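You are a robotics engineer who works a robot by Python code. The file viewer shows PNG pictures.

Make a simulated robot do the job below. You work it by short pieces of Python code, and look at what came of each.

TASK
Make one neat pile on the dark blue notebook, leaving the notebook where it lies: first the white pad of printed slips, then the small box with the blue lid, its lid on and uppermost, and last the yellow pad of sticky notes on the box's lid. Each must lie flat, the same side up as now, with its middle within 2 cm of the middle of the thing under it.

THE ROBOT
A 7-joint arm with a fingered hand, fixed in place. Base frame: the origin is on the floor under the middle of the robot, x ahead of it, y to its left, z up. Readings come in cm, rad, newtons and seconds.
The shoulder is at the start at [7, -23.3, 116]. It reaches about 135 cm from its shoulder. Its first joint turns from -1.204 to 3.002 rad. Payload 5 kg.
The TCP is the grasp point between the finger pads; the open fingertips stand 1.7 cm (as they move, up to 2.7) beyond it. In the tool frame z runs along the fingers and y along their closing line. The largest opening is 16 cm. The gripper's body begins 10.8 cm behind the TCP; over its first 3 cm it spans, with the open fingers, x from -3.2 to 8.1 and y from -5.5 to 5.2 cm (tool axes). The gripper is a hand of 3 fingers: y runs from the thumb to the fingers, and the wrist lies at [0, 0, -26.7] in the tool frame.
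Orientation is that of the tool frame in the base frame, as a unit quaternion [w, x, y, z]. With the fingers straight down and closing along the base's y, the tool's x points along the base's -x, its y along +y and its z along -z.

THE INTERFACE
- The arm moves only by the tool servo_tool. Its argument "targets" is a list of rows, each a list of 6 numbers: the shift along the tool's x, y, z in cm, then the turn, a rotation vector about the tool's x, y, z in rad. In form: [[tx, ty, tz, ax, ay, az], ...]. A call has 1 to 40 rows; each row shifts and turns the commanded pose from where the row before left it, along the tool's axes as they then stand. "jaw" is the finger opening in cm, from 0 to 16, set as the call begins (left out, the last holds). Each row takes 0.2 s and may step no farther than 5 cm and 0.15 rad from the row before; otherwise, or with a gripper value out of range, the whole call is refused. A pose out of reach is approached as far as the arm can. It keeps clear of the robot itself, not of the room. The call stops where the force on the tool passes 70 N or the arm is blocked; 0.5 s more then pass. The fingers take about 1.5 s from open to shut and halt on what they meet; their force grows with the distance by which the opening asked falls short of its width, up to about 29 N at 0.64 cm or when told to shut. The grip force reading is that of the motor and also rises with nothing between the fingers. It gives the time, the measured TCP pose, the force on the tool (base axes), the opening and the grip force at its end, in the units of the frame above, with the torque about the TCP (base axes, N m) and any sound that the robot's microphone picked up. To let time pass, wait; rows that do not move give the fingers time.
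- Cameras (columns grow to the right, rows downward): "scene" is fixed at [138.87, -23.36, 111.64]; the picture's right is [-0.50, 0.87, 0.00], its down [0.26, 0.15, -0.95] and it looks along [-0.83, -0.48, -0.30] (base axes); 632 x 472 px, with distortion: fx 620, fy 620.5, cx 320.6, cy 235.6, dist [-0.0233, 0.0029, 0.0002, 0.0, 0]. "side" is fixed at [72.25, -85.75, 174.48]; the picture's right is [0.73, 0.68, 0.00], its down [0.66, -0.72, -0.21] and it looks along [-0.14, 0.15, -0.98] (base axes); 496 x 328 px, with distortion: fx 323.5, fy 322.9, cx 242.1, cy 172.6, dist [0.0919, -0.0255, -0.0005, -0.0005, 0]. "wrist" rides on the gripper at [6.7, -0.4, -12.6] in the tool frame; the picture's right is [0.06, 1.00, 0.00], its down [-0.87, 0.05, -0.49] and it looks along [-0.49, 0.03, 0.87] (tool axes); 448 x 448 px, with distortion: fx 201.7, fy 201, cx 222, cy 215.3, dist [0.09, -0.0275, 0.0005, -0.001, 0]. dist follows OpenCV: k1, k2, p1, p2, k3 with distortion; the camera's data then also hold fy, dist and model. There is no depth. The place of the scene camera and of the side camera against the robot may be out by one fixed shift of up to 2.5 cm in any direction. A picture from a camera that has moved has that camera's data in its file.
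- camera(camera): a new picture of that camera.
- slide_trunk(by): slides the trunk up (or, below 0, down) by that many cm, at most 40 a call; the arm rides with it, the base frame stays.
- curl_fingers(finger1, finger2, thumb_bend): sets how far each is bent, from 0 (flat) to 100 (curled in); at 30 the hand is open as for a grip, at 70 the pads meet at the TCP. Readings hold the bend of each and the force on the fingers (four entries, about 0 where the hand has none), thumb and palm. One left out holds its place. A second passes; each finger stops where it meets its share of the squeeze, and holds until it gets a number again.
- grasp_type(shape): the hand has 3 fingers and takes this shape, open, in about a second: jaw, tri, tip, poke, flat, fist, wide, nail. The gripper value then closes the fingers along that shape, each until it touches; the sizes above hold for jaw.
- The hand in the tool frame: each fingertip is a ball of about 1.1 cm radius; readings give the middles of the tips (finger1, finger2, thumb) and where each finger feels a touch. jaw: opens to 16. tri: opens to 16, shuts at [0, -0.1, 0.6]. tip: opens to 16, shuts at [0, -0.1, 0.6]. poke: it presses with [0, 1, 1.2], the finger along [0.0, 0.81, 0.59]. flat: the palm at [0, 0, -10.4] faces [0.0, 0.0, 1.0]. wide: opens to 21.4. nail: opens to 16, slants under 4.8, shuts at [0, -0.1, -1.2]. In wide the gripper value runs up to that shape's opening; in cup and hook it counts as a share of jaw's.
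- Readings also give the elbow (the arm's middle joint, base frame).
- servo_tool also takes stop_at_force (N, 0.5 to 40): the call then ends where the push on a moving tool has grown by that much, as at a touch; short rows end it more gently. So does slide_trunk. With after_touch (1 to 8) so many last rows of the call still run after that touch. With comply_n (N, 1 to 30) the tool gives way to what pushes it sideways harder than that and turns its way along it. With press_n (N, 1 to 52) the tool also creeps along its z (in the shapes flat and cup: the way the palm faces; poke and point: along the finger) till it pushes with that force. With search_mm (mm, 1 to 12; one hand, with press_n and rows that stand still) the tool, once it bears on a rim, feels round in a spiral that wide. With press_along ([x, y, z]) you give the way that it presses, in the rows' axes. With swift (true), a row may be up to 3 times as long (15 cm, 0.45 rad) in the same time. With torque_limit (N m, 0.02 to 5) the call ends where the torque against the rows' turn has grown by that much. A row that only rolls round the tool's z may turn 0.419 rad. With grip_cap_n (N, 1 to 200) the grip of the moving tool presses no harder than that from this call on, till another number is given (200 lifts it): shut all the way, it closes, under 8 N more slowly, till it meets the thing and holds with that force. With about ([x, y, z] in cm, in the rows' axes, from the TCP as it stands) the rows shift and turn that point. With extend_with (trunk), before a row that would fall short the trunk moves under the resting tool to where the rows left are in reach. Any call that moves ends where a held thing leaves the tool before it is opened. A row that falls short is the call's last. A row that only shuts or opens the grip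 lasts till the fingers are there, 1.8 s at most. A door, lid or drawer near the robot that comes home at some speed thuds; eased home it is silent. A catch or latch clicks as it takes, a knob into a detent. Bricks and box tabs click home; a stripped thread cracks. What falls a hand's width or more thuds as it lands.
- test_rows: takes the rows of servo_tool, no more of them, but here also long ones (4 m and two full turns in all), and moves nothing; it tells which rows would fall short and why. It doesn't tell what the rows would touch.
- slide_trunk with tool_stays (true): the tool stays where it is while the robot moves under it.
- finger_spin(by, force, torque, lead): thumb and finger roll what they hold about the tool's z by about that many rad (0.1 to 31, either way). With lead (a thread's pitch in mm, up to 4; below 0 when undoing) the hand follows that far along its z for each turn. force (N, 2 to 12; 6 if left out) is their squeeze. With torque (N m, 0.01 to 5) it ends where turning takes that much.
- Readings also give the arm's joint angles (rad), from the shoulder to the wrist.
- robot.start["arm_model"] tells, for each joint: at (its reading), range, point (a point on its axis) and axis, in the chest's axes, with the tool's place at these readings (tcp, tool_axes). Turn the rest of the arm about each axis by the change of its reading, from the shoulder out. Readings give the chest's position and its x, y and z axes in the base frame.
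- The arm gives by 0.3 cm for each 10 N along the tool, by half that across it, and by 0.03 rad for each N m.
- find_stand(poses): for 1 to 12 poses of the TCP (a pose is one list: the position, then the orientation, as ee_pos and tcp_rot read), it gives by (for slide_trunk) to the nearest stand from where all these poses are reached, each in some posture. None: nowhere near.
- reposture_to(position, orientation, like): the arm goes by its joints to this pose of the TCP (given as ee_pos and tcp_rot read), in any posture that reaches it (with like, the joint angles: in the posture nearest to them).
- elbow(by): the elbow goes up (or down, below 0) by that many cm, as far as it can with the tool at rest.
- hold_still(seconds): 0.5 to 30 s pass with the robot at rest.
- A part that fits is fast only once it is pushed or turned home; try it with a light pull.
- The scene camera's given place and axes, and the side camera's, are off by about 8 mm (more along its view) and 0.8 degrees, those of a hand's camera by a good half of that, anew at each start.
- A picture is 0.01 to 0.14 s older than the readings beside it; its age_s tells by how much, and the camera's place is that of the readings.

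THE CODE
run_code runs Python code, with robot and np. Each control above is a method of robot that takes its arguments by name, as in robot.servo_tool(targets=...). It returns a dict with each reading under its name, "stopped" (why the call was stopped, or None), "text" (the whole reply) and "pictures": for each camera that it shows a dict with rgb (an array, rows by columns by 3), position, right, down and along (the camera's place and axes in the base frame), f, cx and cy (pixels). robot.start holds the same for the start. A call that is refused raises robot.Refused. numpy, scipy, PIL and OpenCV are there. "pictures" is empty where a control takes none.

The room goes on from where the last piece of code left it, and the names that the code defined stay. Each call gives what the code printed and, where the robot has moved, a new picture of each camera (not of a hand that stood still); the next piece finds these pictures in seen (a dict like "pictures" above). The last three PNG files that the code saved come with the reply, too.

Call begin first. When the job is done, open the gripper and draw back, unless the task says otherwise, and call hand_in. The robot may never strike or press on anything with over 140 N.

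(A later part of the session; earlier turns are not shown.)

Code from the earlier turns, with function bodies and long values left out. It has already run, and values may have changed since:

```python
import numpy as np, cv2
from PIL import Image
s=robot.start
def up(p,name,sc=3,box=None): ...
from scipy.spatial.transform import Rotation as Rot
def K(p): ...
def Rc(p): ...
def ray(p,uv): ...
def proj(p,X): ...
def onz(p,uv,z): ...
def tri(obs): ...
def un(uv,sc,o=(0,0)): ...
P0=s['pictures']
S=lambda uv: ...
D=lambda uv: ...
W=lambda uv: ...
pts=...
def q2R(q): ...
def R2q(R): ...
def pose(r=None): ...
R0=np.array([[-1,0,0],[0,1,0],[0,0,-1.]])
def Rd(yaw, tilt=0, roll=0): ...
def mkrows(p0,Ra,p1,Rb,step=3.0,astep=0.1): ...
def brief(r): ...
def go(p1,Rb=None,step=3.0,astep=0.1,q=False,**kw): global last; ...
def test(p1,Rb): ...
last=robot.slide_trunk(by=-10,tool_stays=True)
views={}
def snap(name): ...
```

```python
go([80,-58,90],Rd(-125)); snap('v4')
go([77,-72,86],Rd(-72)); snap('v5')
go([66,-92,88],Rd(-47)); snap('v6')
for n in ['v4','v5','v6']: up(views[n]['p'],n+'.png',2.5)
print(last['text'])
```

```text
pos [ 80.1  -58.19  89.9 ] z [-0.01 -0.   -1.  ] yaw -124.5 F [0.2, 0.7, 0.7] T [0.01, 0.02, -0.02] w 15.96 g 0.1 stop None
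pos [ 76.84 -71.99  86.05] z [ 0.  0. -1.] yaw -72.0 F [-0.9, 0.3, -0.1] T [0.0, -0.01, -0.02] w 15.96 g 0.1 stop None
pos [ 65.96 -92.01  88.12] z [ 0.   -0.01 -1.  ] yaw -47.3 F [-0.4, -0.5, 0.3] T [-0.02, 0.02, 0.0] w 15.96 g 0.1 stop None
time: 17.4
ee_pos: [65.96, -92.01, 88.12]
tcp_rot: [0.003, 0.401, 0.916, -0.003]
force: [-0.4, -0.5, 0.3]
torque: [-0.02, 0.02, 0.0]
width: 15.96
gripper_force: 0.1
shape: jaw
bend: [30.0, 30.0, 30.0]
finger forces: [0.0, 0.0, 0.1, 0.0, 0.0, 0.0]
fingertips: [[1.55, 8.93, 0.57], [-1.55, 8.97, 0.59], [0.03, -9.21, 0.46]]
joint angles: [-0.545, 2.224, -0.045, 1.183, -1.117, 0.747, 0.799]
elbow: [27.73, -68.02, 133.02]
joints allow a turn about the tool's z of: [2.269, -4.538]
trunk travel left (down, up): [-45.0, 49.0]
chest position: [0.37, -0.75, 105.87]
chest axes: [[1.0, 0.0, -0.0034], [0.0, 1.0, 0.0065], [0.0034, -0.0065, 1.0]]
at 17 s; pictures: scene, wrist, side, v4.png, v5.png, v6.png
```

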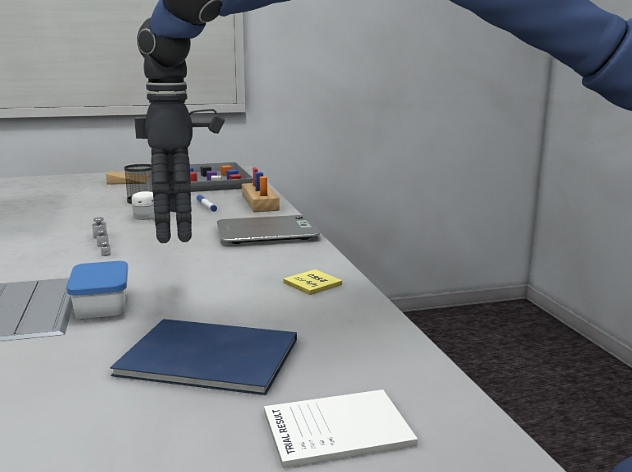

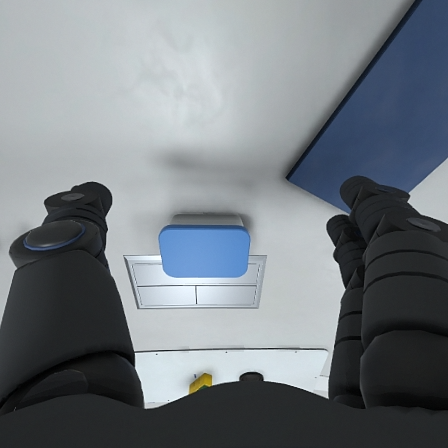

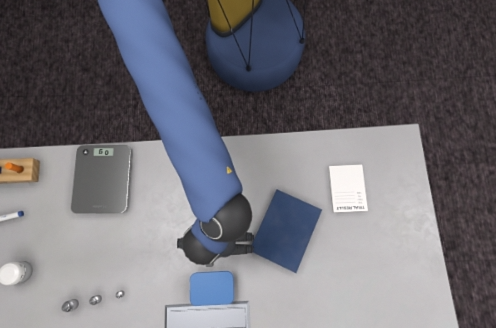

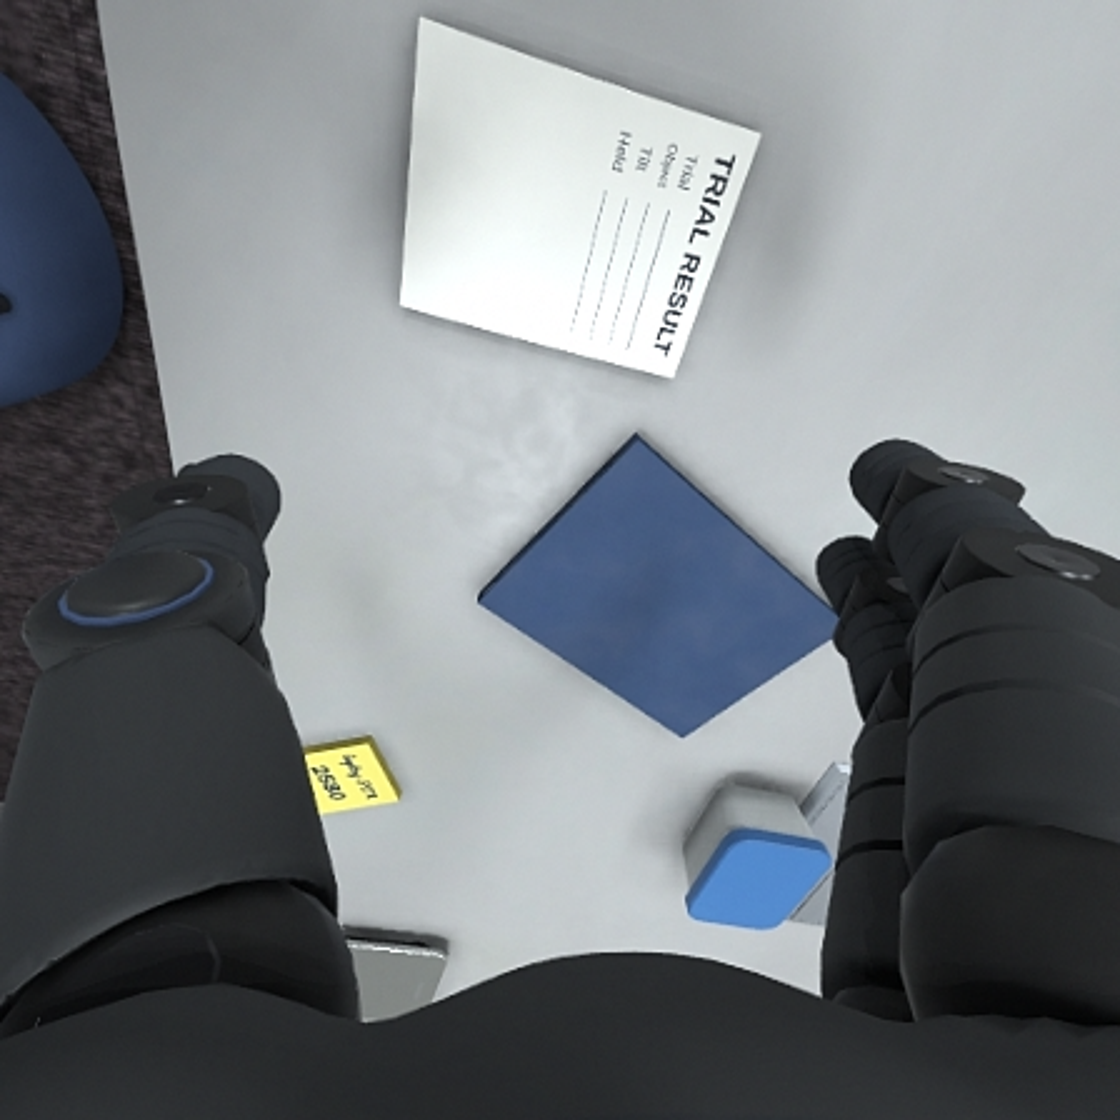

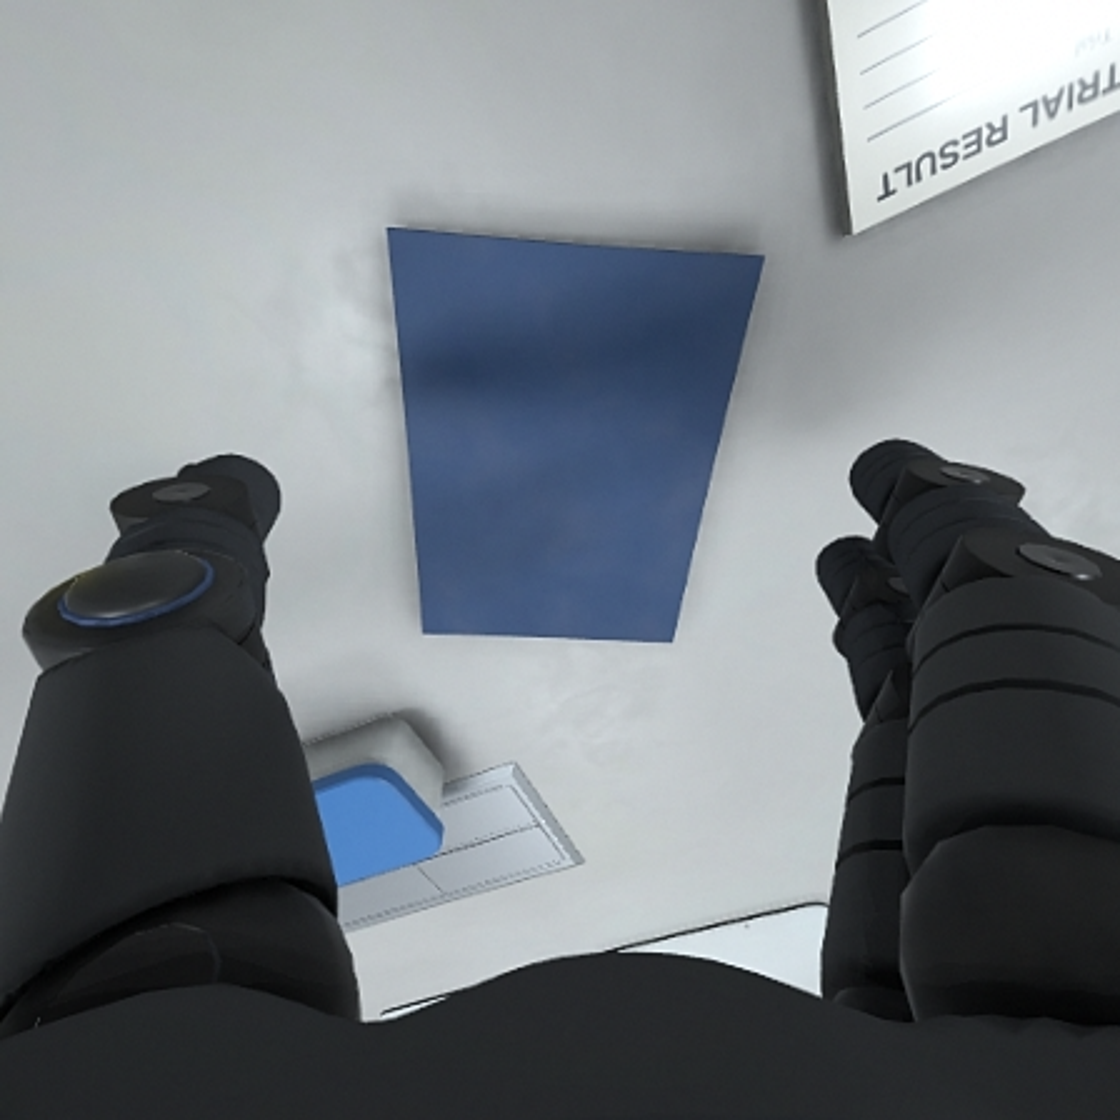

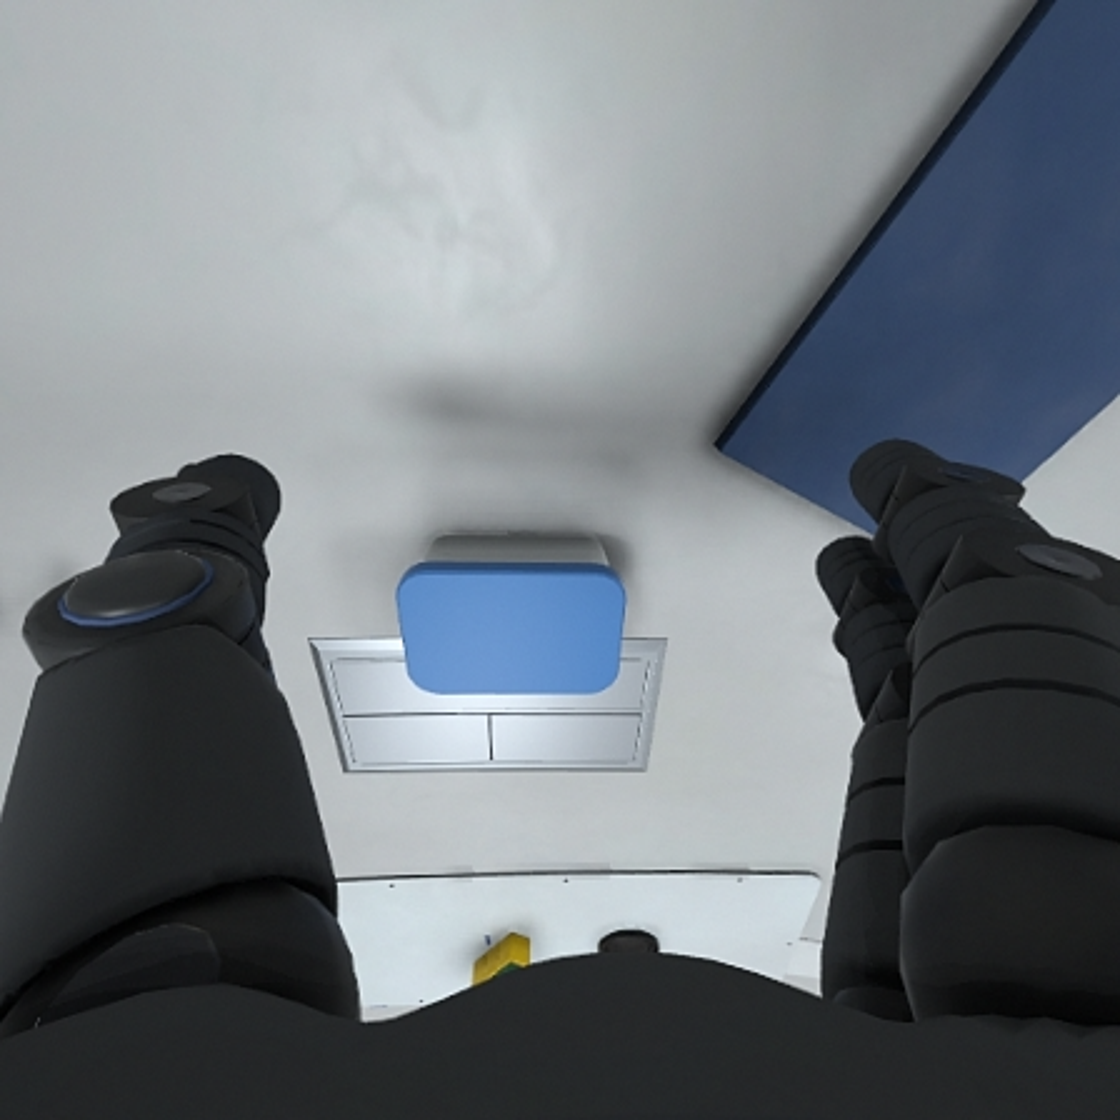

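```python
from scipy.optimize import least_squares
V=lambda n,uv:('wrist',views[n]['p'],un(uv,2.5))
def T(k,o): return (k,)+o
names=['pA','pB','pC','pD','na','nb','nc','nd','s1','s2','s3','s4']
obs=[]
for i,(nm,o) in enumerate(zip(names,pts['pad']+pts['nb']+pts['st'])):
    for k,x in zip(['scene','side','wrist'],o): obs.append((nm,)+T(k,x))
for n,dd in {'v1':dict(s4=(138,200),s3=(272,130),s2=(366,303),s1=(247,356),nd=(645,434),na=(493,657),nb=(650,727),pD=(976,326)),
 'v2':dict(nd=(362,347),nc=(622,492),nb=(464,719),pD=(745,198),pC=(989,207),pA=(682,507)),
 'v3':dict(pD=(376,282),pC=(637,298),pB=(601,594),pA=(411,587),nc=(339,573)),
 'v4':dict(pC=(421,16),pB=(761,133),pA=(673,378),pD=(400,304),nc=(637,435),nd=(479,602),na=(683,737)),
 'v5':dict(nd=(387,228),nc=(764,256),nb=(673,642),na=(423,633),pA=(853,234)),
 'v6':dict(na=(719,449))}.items():
    for nm,uv in dd.items(): obs.append((nm,)+V(n,uv))
def corr(p,c):
    R=Rc(p); q=dict(p); R2=Rot.from_rotvec(c[3:]).as_matrix()@R
    q['position']=np.array(p['position'])+R.T@c[:3]; q['right'],q['down'],q['along']=R2
    return q
ci={'wrist':0,'scene':6,'side':12}
X0=np.array([tri([(o[2],o[3]) for o in obs if o[0]==nm])[0] for nm in names])
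def res(x):
    X=x[18:].reshape(-1,3); r=[]
    for nm,k,p,uv in obs:
        r+=list((proj(corr(p,x[ci[k]:ci[k]+6]),X[names.index(nm)])[0]-uv)/0.5)
    r+=list(x[0:3]/0.4)+list(x[3:6]/0.008)
    for j in (6,12): r+=list(x[j:j+3]/1.5)+list(x[j+3:j+6]/0.014)
    for g in range(3): r+=list((X[4*g:4*g+4,2]-X[4*g:4*g+4,2].mean())/0.03)
    return np.array(r)
sol=least_squares(res,np.r_[np.zeros(18),X0.ravel()],loss='soft_l1')
cal={k:sol.x[i:i+6] for k,i in ci.items()}
for k in cal: print(k,cal[k][:3],np.degrees(cal[k][3:]))
XX=dict(zip(names,sol.x[18:].reshape(-1,3)))
print('rms px',np.sqrt(np.mean(sol.fun[:2*len(obs)]**2))*.5, np.abs(sol.fun[:2*len(obs)]).max()*.5)
for g in range(3):
    Q=np.array([XX[n] for n in names[4*g:4*g+4]]); print(Q,'centre',Q.mean(0))
    for i in range(4):
        e=Q[(i+1)%4]-Q[i]; print('  edge %.2f  ang %.1f'%(np.linalg.norm(e),np.degrees(np.arctan2(e[1],e[0]))))
C=lambda p,k: corr(p,cal[k])
sc0=C(P0['scene'],'scene'); sd0=C(P0['side'],'side')
up(P0['scene'],'a.png',8,(255,380,425,472))
up(P0['scene'],'b.png',10,(270,260,355,305))
up(P0['scene'],'c.png',10,(50,250,145,330))
```

```text
wrist [-0.33  0.05  0.26] [-0.17 -0.51 -0.53]
scene [ 0.02 -2.04  0.57] [-0.74 -0.23  0.33]
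side [-1.37 -0.27 -1.41] [ 0.19  0.23 -0.26]
rms px 0.4886521118509336 2.176448751715668
[[ 85.87 -61.06  73.48]
 [ 93.29 -53.65  73.48]
 [ 82.82 -43.18  73.48]
 [ 75.4  -50.62  73.48]] centre [ 84.34 -52.13  73.48]
  edge 10.48  ang 44.9
  edge 14.81  ang 135.0
  edge 10.51  ang -134.9
  edge 14.79  ang -44.9
[[ 74.35 -87.64  73.91]
 [ 89.12 -82.98  73.9 ]
 [ 82.7  -62.97  73.89]
 [ 67.99 -67.71  73.89]] centre [ 78.54 -75.32  73.9 ]
  edge 15.49  ang 17.5
  edge 21.01  ang 107.8
  edge 15.46  ang -162.2
  edge 20.93  ang -72.3
[[ 49.49 -82.18  73.53]
 [ 52.01 -75.01  73.55]
 [ 44.86 -72.48  73.53]
 [ 42.35 -79.66  73.55]] centre [ 47.18 -77.33  73.54]
  edge 7.60  ang 70.6
  edge 7.58  ang 160.5
  edge 7.60  ang -109.3
  edge 7.57  ang -19.4
at 17 s; pictures: a.png, b.png, c.png
```

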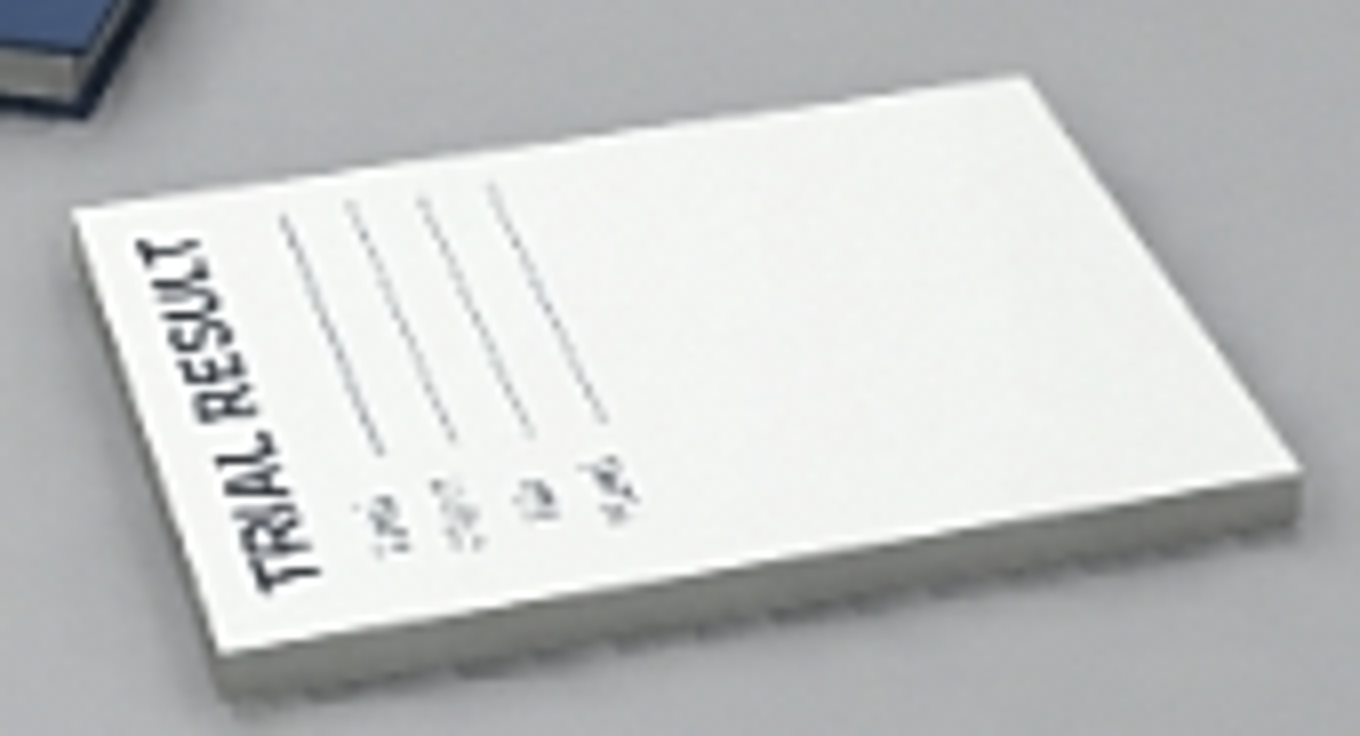

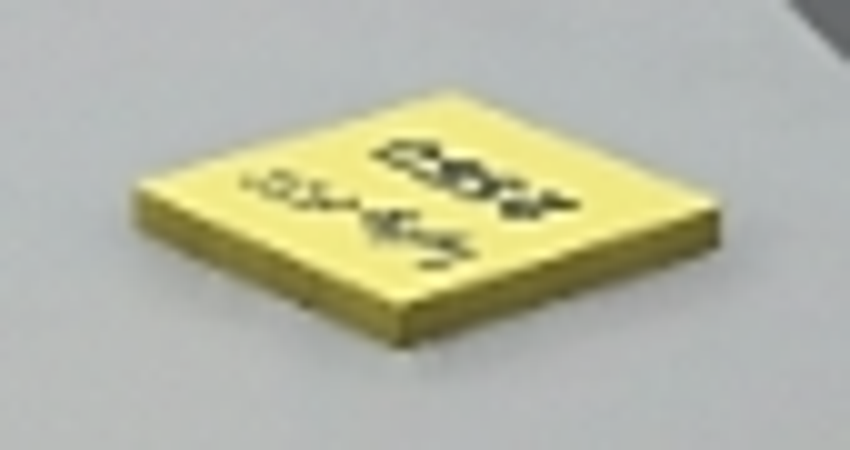

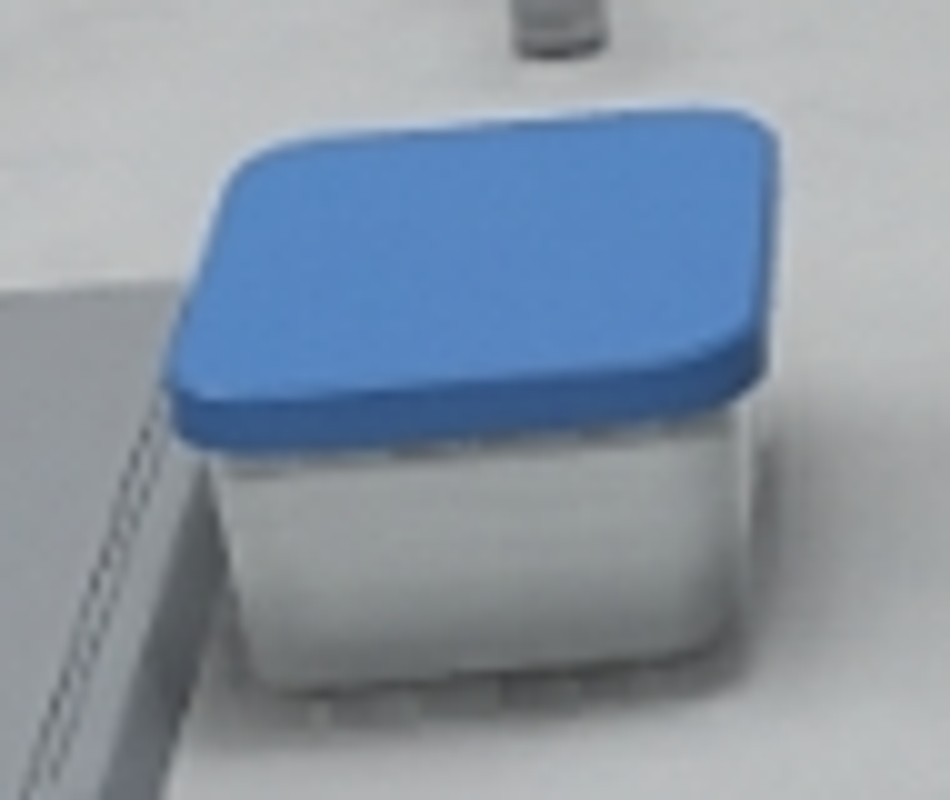

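```python
def zbelow(p,X,uv):
    zs=np.linspace(X[2]-9,X[2]+9,1801); U=proj(p,np.c_[np.full_like(zs,X[0]),np.full_like(zs,X[1]),zs])
    return zs[np.argmin(np.linalg.norm(U-uv,axis=1))]
print('pad',zbelow(sc0,XX['pC'],un((1301,469),8,(255,380))),zbelow(sc0,XX['pC'],un((1298,527),8,(255,380))))
print('st',zbelow(sc0,XX['s2'],un((402,303),10,(270,260))),zbelow(sc0,XX['s2'],un((402,350),10,(270,260))))
print('nb',zbelow(sc0,XX['nc'],un((797,499),3,(0,220))),zbelow(sc0,XX['nc'],un((797,524),3,(0,220))))
def rrect(cx,cy,ang,L,Wd,r,z,n=8):
    P=[]
    for k,(sx,sy) in enumerate([(1,1),(-1,1),(-1,-1),(1,-1)]):
        for t in np.linspace(0,np.pi/2,n)+k*np.pi/2:
            P.append([sx*(L/2-r)+r*np.cos(t),sy*(Wd/2-r)+r*np.sin(t)])
    P=np.array(P);c,s_=np.cos(ang),np.sin(ang)
    return np.c_[cx+c*P[:,0]-s_*P[:,1],cy+s_*P[:,0]+c*P[:,1],np.full(len(P),z)]
def lidcont(p,seed):
    im=cv2.resize(p['rgb'],None,fx=4,fy=4,interpolation=cv2.INTER_CUBIC).astype(int)
    m=((im[...,2]-im[...,0]>42)&(im[...,2]>105)).astype(np.uint8)
    n,lab=cv2.connectedComponents(m); l=lab[int(seed[1]*4),int(seed[0]*4)]
    c=max(cv2.findContours((lab==l).astype(np.uint8),cv2.RETR_EXTERNAL,cv2.CHAIN_APPROX_NONE)[0],key=len)[:,0]
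    return (c[::6]+.5)/4-.5
def hulld(U,pts):
    h=cv2.convexHull(U.astype(np.float32),returnPoints=False)[:,0]; A=U[h];B=np.roll(A,-1,0)
    e=B-A; nrm=np.c_[e[:,1],-e[:,0]]/np.maximum(np.linalg.norm(e,axis=1),1e-9)[:,None]
    if ((A.mean(0)-A)*nrm).sum(1).mean()>0: nrm=-nrm
    return (((pts[:,None]-A[None])*nrm[None]).sum(2)).max(1)
lv=[(sc0,(98,275)),(sd0,(212,288)),(C(views['v6']['p'],'wrist'),(205,250)),(C(views['v4']['p'],'wrist'),(303,352))]
lc=[(p,lidcont(p,sd)) for p,sd in lv]
def lres(x,lc=lc):
    Pm=np.r_[rrect(*x[:7]),rrect(*x[:6],x[6]-x[7])]
    return np.concatenate([hulld(proj(p,Pm),c) for p,c in lc])
ls=least_squares(lres,[73,-100,np.radians(44),12,9,1.5,79,1],loss='soft_l1',f_scale=.5,diff_step=1e-4)
lid=ls.x; print(lid,np.degrees(lid[2]),np.sqrt(np.mean(ls.fun**2)))
def overlay(p,polys,name,sc,box):
    im=Image.fromarray(p['rgb']).crop(box); im=np.array(im.resize((int(im.width*sc),int(im.height*sc)),Image.BICUBIC))
    for Pm in polys:
        U=(proj(p,Pm)-box[:2]+.5)*sc-.5; cv2.polylines(im,[np.round(U).astype(np.int32)],True,(255,0,0),1)
    Image.fromarray(im).save(name)
polys=[rrect(*lid[:7]),rrect(*lid[:6],lid[6]-lid[7]),rrect(*lid[:3],lid[3]-1.5,lid[4]-1.5,1.2,72.5)]
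overlay(sc0,polys,'a.png',10,(50,250,145,330))
overlay(lv[2][0],polys,'b.png',6,(115,190,285,320))
overlay(lv[3][0],polys,'c.png',9,(260,290,350,385))
```

```text
pad 73.53734524633056 72.62734524633056
st 73.58284499969747 72.71284499969747
nb 73.93670051090021 72.77670051090021
[  73.32 -102.58    0.78   12.5     8.74    1.74   78.11    0.95] 44.44183609244448 0.4988641217405974
at 17 s; pictures: a.png, b.png, c.png
```

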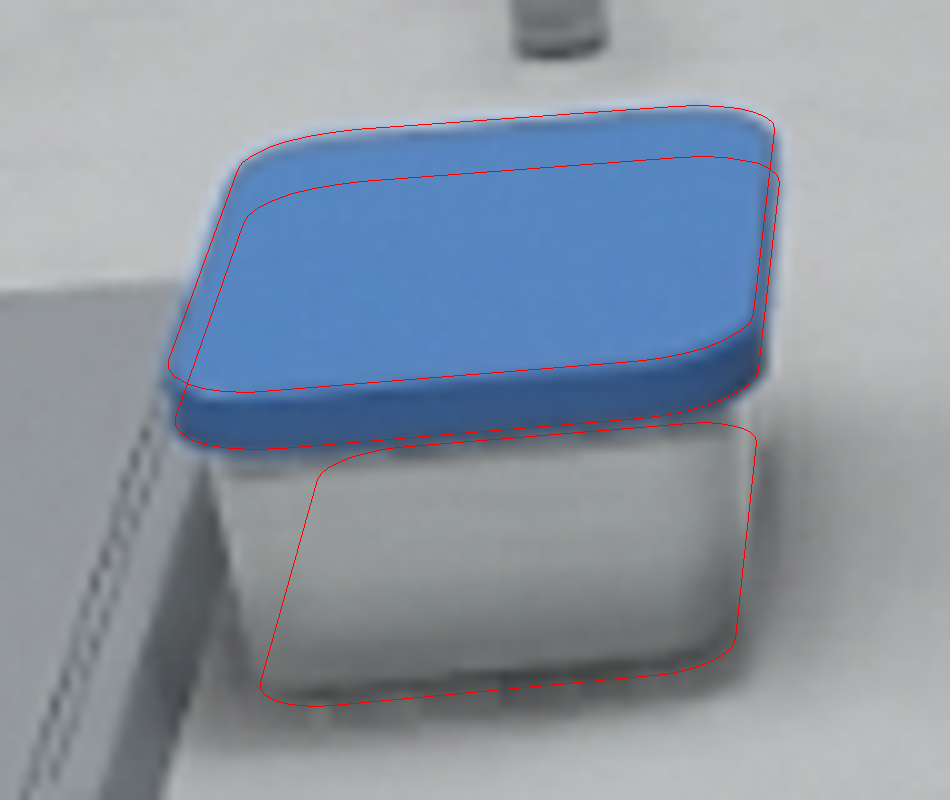

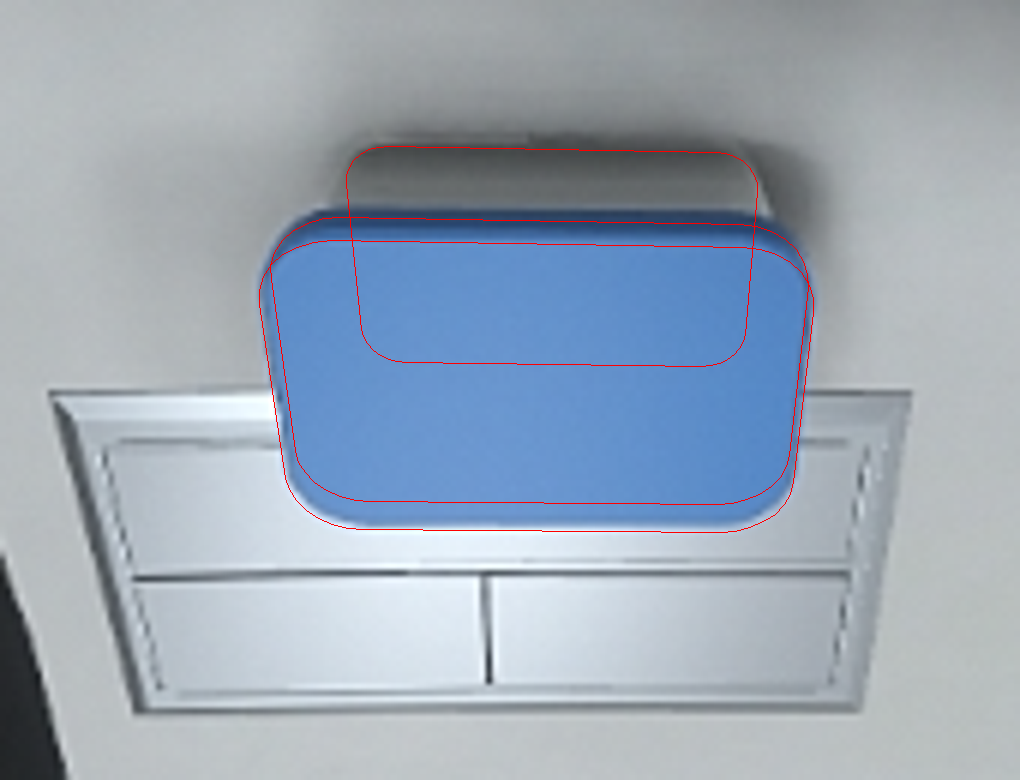

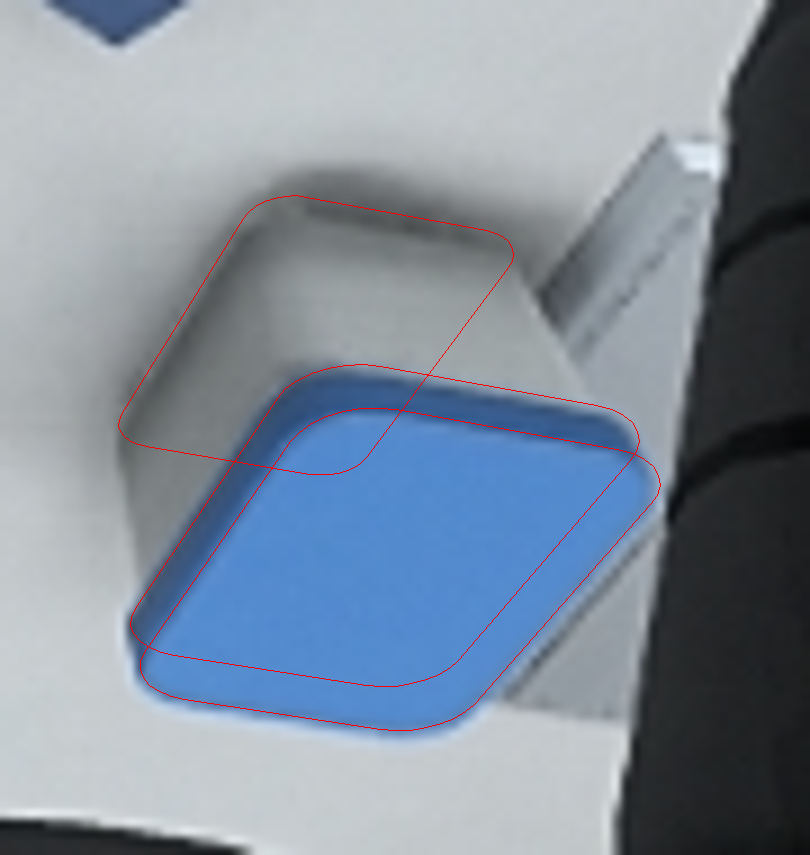

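```python
go([84.34,-52.13,86],Rd(-45))
def jaw(w,n=3,**kw):
    global last
    last=robot.servo_tool(targets=[[0]*6]*n,jaw=w,**kw); return last
for w in [14,13,12,11,10.5,9.5,8.5,7.6,6]:
    jaw(w); print(w,last['width'],last['fingertips'],last['bend'],last['gripper_force'])
jaw(12.5)
go([84.34,-52.13,79],Rd(-45),step=1.5)
print(last['text'])
```

```text
pos [ 84.36 -52.12  85.94] z [-0.  0. -1.] yaw -45.2 F [-0.7, 0.1, -0.1] T [-0.01, 0.02, 0.01] w 15.96 g 0.1 stop None
14 13.53 [[1.55, 7.82, 0.76], [-1.47, 7.76, 0.71], [0.03, -7.85, 0.59]] [36.0, 36.0, 37.0] 0.1
13 12.33 [[1.45, 7.36, 0.58], [-1.44, 7.36, 0.63], [-0.04, -7.63, 0.5]] [38.0, 38.0, 39.0] 0.1
12 11.89 [[1.47, 7.02, 0.66], [-1.5, 7.04, 0.66], [0.03, -7.19, 0.56]] [40.0, 40.0, 41.0] 0.1
11 10.63 [[1.53, 6.47, 0.54], [-1.56, 6.54, 0.58], [-0.08, -6.72, 0.53]] [43.0, 43.0, 44.0] 0.2
10.5 10.68 [[1.44, 6.4, 0.66], [-1.53, 6.4, 0.63], [0.08, -6.54, 0.47]] [44.0, 44.0, 43.0] 0.0
9.5 9.42 [[1.56, 5.78, 0.61], [-1.57, 5.8, 0.6], [-0.04, -5.88, 0.5]] [46.0, 46.0, 47.0] 0.2
8.5 8.45 [[1.54, 5.28, 0.65], [-1.48, 5.3, 0.59], [0.02, -5.44, 0.47]] [49.0, 49.0, 49.0] 0.1
7.6 7.51 [[1.52, 4.83, 0.75], [-1.55, 4.8, 0.73], [-0.02, -5.01, 0.53]] [51.0, 51.0, 51.0] 0.1
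6 6.03 [[1.53, 4.13, 0.58], [-1.54, 4.04, 0.63], [-0.01, -4.19, 0.46]] [55.0, 55.0, 55.0] 0.1
pos [ 84.28 -52.36  78.86] z [-0. -0. -1.] yaw -45.0 F [1.0, -2.0, 0.5] T [0.02, 0.02, 0.01] w 12.41 g 0.0 stop None
time: 36.0
ee_pos: [84.28, -52.36, 78.86]
tcp_rot: [-0.001, 0.383, 0.924, -0.001]
force: [1.0, -2.0, 0.5]
torque: [0.02, 0.02, 0.01]
width: 12.41
gripper_force: 0.0
shape: jaw
bend: [39.0, 39.0, 39.0]
finger forces: [0.1, 0.1, 0.1, 0.0, 0.0, 0.0]
fingertips: [[1.47, 7.31, 0.58], [-1.48, 7.3, 0.65], [0.06, -7.55, 0.51]]
joint angles: [-0.881, 2.445, 0.485, 1.487, -1.016, 0.55, 1.449]
elbow: [43.44, -58.0, 131.36]
joints allow a turn about the tool's z of: [1.745, -4.538]
trunk travel left (down, up): [-45.0, 49.0]
chest position: [0.56, -0.48, 105.99]
chest axes: [[1.0, 0.0, -0.0049], [0.0, 1.0, 0.0051], [0.0049, -0.0051, 1.0]]
at 36 s; pictures: scene, wrist, side
```

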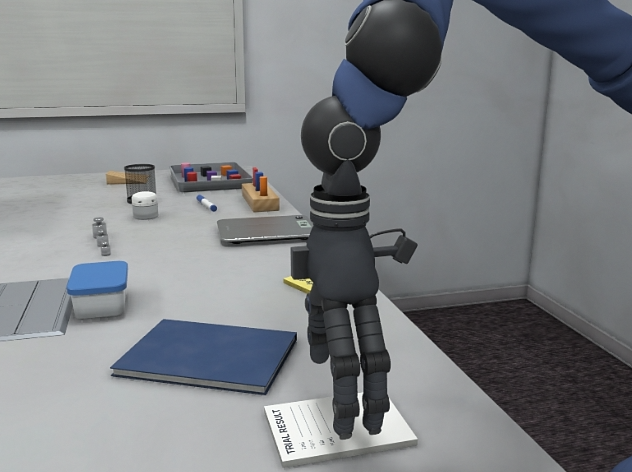

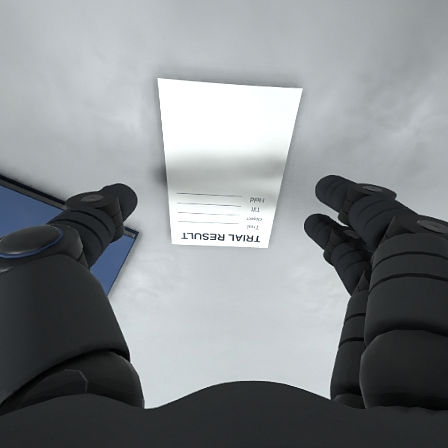

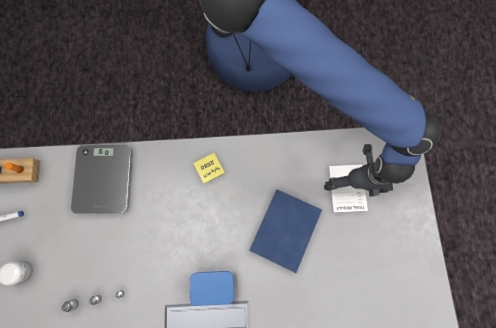

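```python
go([84.38,-52.09,75.5],Rd(-45),step=1.0,stop_at_force=5)
last=robot.hold_still(seconds=0.6); brief(last)
p,R=pose()
go([84.38,-52.09,73.7],Rd(-45),step=0.15,stop_at_force=3)
print(last['text'])
last=robot.hold_still(seconds=0.6); brief(last); print(last['finger forces'],last['fingertips'])
```

```text
pos [ 84.22 -51.82  75.56] z [-0. -0. -1.] yaw -45.0 F [0.0, 0.6, 0.7] T [0.0, 0.02, 0.03] w 12.41 g 0.1 stop None
pos [ 84.23 -51.78  75.59] z [-0. -0. -1.] yaw -45.0 F [0.5, 0.5, 0.0] T [-0.01, 0.01, -0.01] w 12.41 g 0.1 stop None
pos [ 84.41 -51.88  74.76] z [ 0.  0. -1.] yaw -45.0 F [0.3, 0.0, 0.6] T [0.01, -0.01, 0.01] w 12.51 g 0.1 stop stopped in row 8: the force on the tool changed by as much as was asked; the commanded pose now lies on the row's line, as far along as the tool got
time: 40.6
ee_pos: [84.41, -51.88, 74.76]
tcp_rot: [0.001, 0.383, 0.924, 0.002]
force: [0.3, 0.0, 0.6]
torque: [0.01, -0.01, 0.01]
width: 12.51
gripper_force: 0.1
shape: jaw
bend: [39.0, 39.0, 39.0]
finger forces: [0.1, 0.1, 0.0, 0.0, 0.1, 0.0]
fingertips: [[1.47, 7.31, 0.58], [-1.48, 7.3, 0.65], [-0.07, -7.41, 0.53]]
joint angles: [-0.934, 2.431, 0.492, 1.496, -0.967, 0.504, 1.471]
elbow: [43.91, -58.26, 129.34]
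joints allow a turn about the tool's z of: [1.571, -4.538]
trunk travel left (down, up): [-44.9, 49.1]
chest position: [0.53, -0.46, 105.99]
chest axes: [[1.0, 0.0001, -0.0046], [0.0, 1.0, 0.0049], [0.0046, -0.0049, 1.0]]
stopped in row 8: the force on the tool changed by as much as was asked; the commanded pose now lies on the row's line, as far along as the tool got
pos [ 84.41 -51.88  74.76] z [ 0.  0. -1.] yaw -45.0 F [0.1, 0.0, 0.4] T [-0.01, 0.0, -0.02] w 12.51 g 0.0 stop None
[0.2, 0.1, 0.0, 0.0, 0.1, 0.0] [[1.47, 7.31, 0.58], [-1.48, 7.3, 0.65], [-0.07, -7.41, 0.53]]
at 41 s; pictures: scene, wrist, side
```

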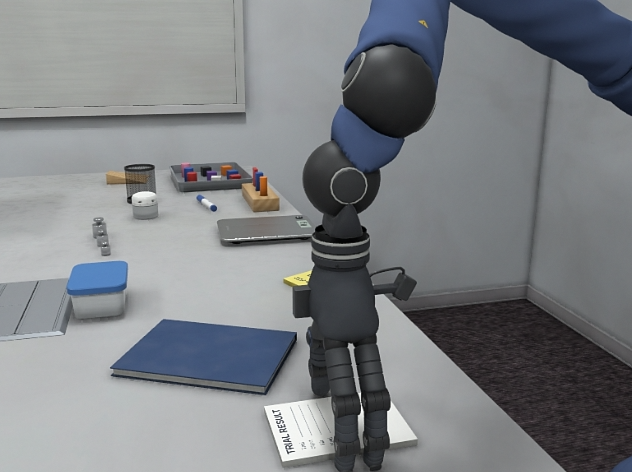

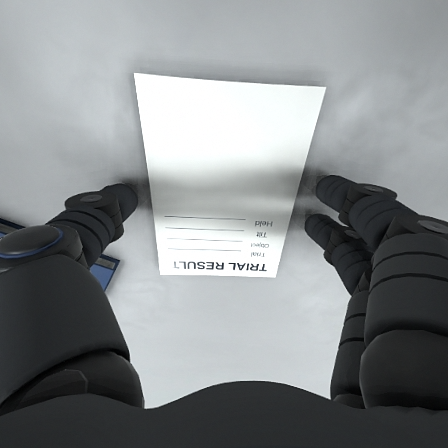

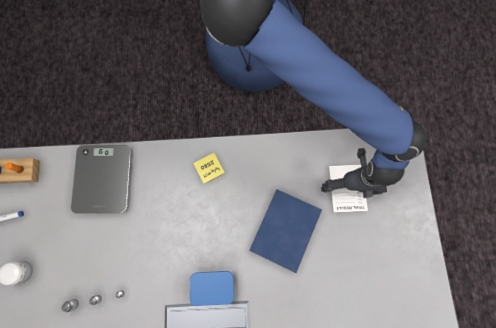

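```python
def rel(d,n=1,hold=3,**kw):
    # base-frame shift of the commanded pose
    global last
    p,R=pose(); t=R.T@np.array(d,float)/n
    last=robot.servo_tool(targets=[[float(x) for x in t]+[0,0,0]]*n+[[0]*6]*hold,**kw)
    brief(last); print('    ff',last['finger forces'],last['fingertips']); return last
for i in range(6):
    rel([0,0,-0.1])
    if last['force'][2]>2.5: break
print(last['text'])
up(robot.camera(camera='scene')['pictures']['scene'],'a.png',6,(255,340,425,472))
```

```text
pos [ 84.38 -51.83  74.75] z [ 0.    0.01 -1.  ] yaw -44.9 F [-1.4, -0.4, 5.0] T [0.01, -0.03, 0.04] w 12.5 g 0.1 stop None
    ff [1.1, 1.4, 0.0, 0.0, 1.7, 0.0] [[1.47, 7.31, 0.58], [-1.48, 7.3, 0.65], [0.03, -7.49, 0.51]]
time: 42.0
ee_pos: [84.38, -51.83, 74.75]
tcp_rot: [0.001, 0.382, 0.924, 0.004]
force: [-1.4, -0.4, 5.0]
mean force: [-0.04, -0.38, 4.11]
torque: [0.01, -0.03, 0.04]
width: 12.5
gripper_force: 0.1
shape: jaw
bend: [39.0, 39.0, 39.0]
finger forces: [1.1, 1.4, 0.0, 0.0, 1.7, 0.0]
fingertips: [[1.47, 7.31, 0.58], [-1.48, 7.3, 0.65], [0.03, -7.49, 0.51]]
touch: [[1.65, 7.77, 1.79], [-1.55, 7.85, 1.8], [0.02, -8.16, 1.6]]
joint angles: [-0.935, 2.431, 0.492, 1.496, -0.965, 0.503, 1.471]
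elbow: [44.03, -58.35, 129.11]
joints allow a turn about the tool's z of: [1.571, -4.538]
trunk travel left (down, up): [-44.9, 49.1]
chest position: [0.53, -0.56, 105.89]
chest axes: [[1.0, 0.0, -0.0042], [0.0001, 1.0, 0.0047], [0.0042, -0.0047, 1.0]]
at 42 s; pictures: scene, wrist, side, a.png
```

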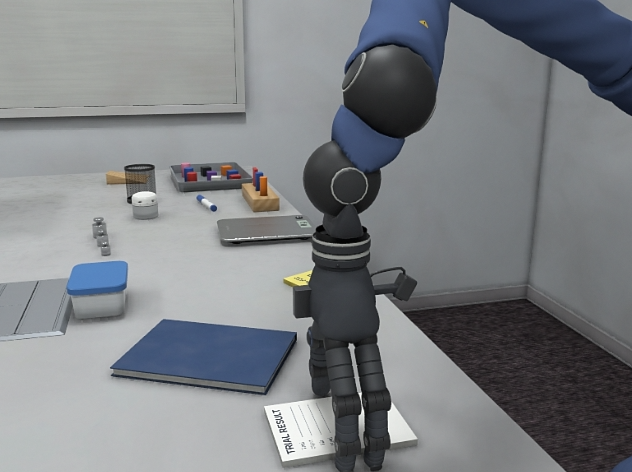

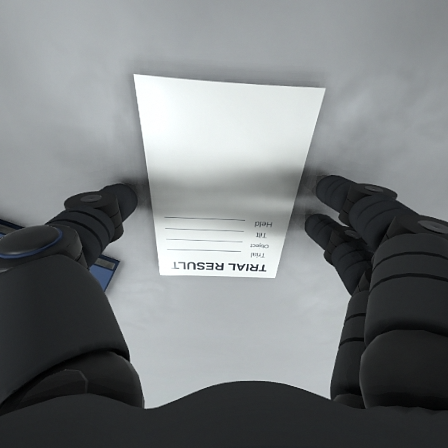

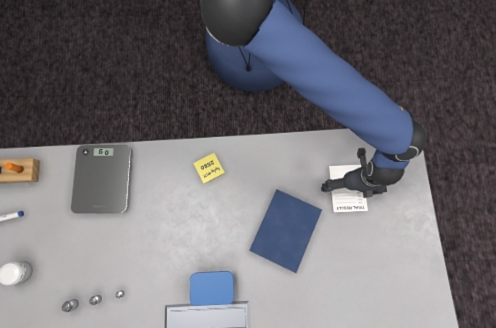

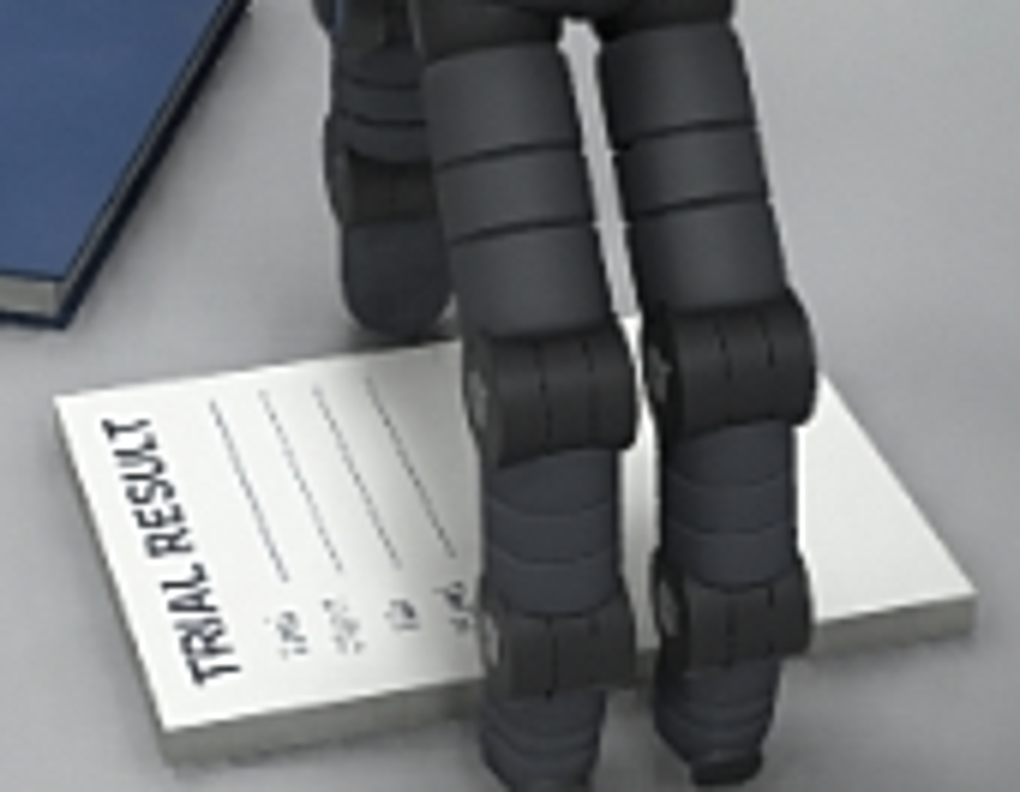

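```python
rel([0,0,0.08])
last=robot.servo_tool(targets=[[0]*6]*8,jaw=9.0,grip_cap_n=7)
print(last['text'])
up(robot.camera(camera='scene')['pictures']['scene'],'a.png',6,(255,340,425,472))
```

```text
pos [ 84.36 -52.    74.65] z [ 0.    0.01 -1.  ] yaw -44.9 F [-0.3, -1.5, 1.4] T [0.0, -0.01, -0.02] w 12.5 g 0.1 stop None
    ff [0.6, 0.8, 0.1, 0.1, 1.1, 0.0] [[1.47, 7.31, 0.58], [-1.48, 7.3, 0.65], [0.03, -7.49, 0.51]]
time: 44.7
ee_pos: [84.38, -51.99, 74.68]
tcp_rot: [0.002, 0.382, 0.924, 0.005]
force: [0.7, 0.6, 3.3]
mean force: [0.3, 0.38, 3.1]
torque: [0.14, -0.06, -0.03]
width: 9.53
gripper_force: 5.1
shape: jaw
bend: [47.0, 47.0, 45.0]
finger forces: [3.3, 3.3, 0.0, 0.1, 4.5, 0.0]
fingertips: [[1.51, 5.68, 0.61], [-1.48, 5.63, 0.61], [-0.06, -6.52, 0.55]]
touch: [[1.48, 5.21, 1.23], [-1.51, 5.12, 1.23], [-0.02, -5.58, 0.92]]
joint angles: [-0.934, 2.428, 0.494, 1.497, -0.963, 0.503, 1.471]
elbow: [44.12, -58.54, 129.42]
joints allow a turn about the tool's z of: [1.571, -4.538]
trunk travel left (down, up): [-44.9, 49.1]
chest position: [0.56, -0.56, 105.89]
chest axes: [[1.0, 0.0, -0.0044], [0.0, 1.0, 0.0047], [0.0044, -0.0047, 1.0]]
at 45 s; pictures: scene, wrist, side, a.png
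```

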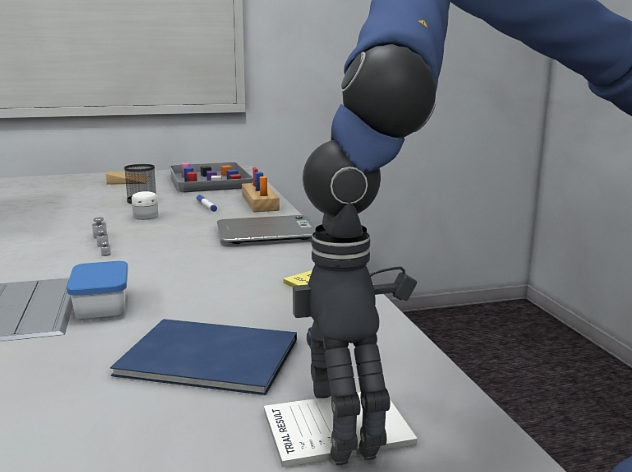

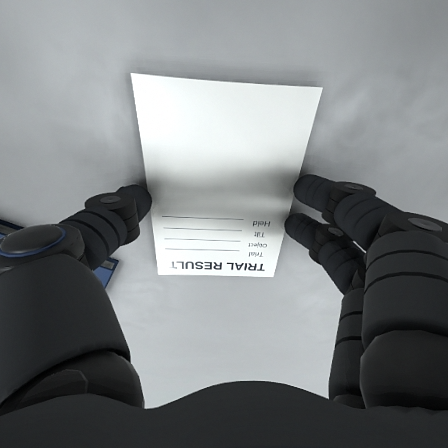

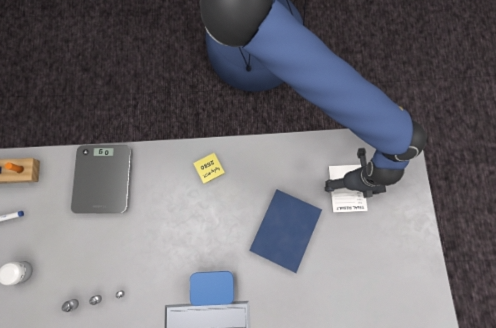

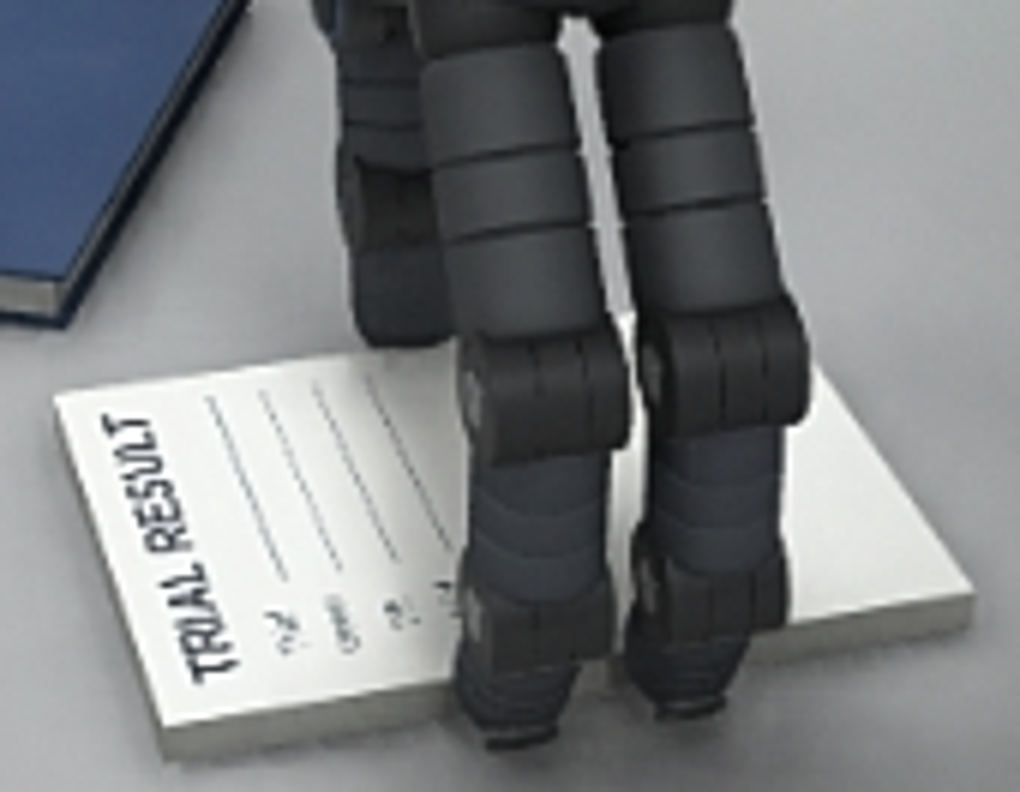

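```python
last=robot.servo_tool(targets=[[0]*6]*5,jaw=8.0,grip_cap_n=10)
brief(last); print(last['finger forces'],last['fingertips'],last.get('touch'))
rel([0,0,1.5],n=6)
print(last['text'])
up(robot.camera(camera='scene')['pictures']['scene'],'a.png',6,(255,340,425,472))
```

```text
pos [ 84.38 -51.99  74.68] z [ 0.01  0.01 -1.  ] yaw -44.9 F [0.4, 1.1, 3.3] T [0.1, -0.09, -0.02] w 9.48 g 5.1 stop None
[3.4, 3.5, 0.0, 0.1, 4.6, 0.0] [[1.51, 5.68, 0.61], [-1.48, 5.63, 0.61], [-0.06, -6.52, 0.55]] [[1.43, 5.23, 1.2], [-1.54, 5.11, 1.22], [0.05, -5.71, 0.85]]
pos [ 84.21 -52.    75.72] z [ 0.  0. -1.] yaw -45.0 F [-0.8, 0.0, 0.1] T [-0.05, 0.0, 0.0] w 7.89 g 0.1 stop stopped in row 7: the held thing left the tool; the commanded pose is now the measured one
    ff [0.0, 0.0, 0.0, 0.1, 0.0, 0.0] [[1.53, 5.0, 0.58], [-1.47, 5.04, 0.66], [-0.07, -5.14, 0.5]]
time: 47.6
ee_pos: [84.21, -52.0, 75.72]
tcp_rot: [0.0, 0.383, 0.924, 0.001]
force: [-0.8, 0.0, 0.1]
torque: [-0.05, 0.0, 0.0]
width: 7.89
gripper_force: 0.1
shape: jaw
bend: [50.0, 50.0, 50.0]
finger forces: [0.0, 0.0, 0.0, 0.1, 0.0, 0.0]
fingertips: [[1.53, 5.0, 0.58], [-1.47, 5.04, 0.66], [-0.07, -5.14, 0.5]]
joint angles: [-0.92, 2.433, 0.49, 1.499, -0.977, 0.513, 1.47]
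elbow: [43.62, -58.41, 129.66]
joints allow a turn about the tool's z of: [1.571, -4.538]
trunk travel left (down, up): [-44.9, 49.1]
chest position: [0.42, -0.55, 105.87]
chest axes: [[1.0, 0.0, -0.0047], [0.0, 1.0, 0.005], [0.0047, -0.005, 1.0]]
stopped in row 7: the held thing left the tool; the commanded pose is now the measured one
at 48 s; pictures: scene, wrist, side, a.png
```

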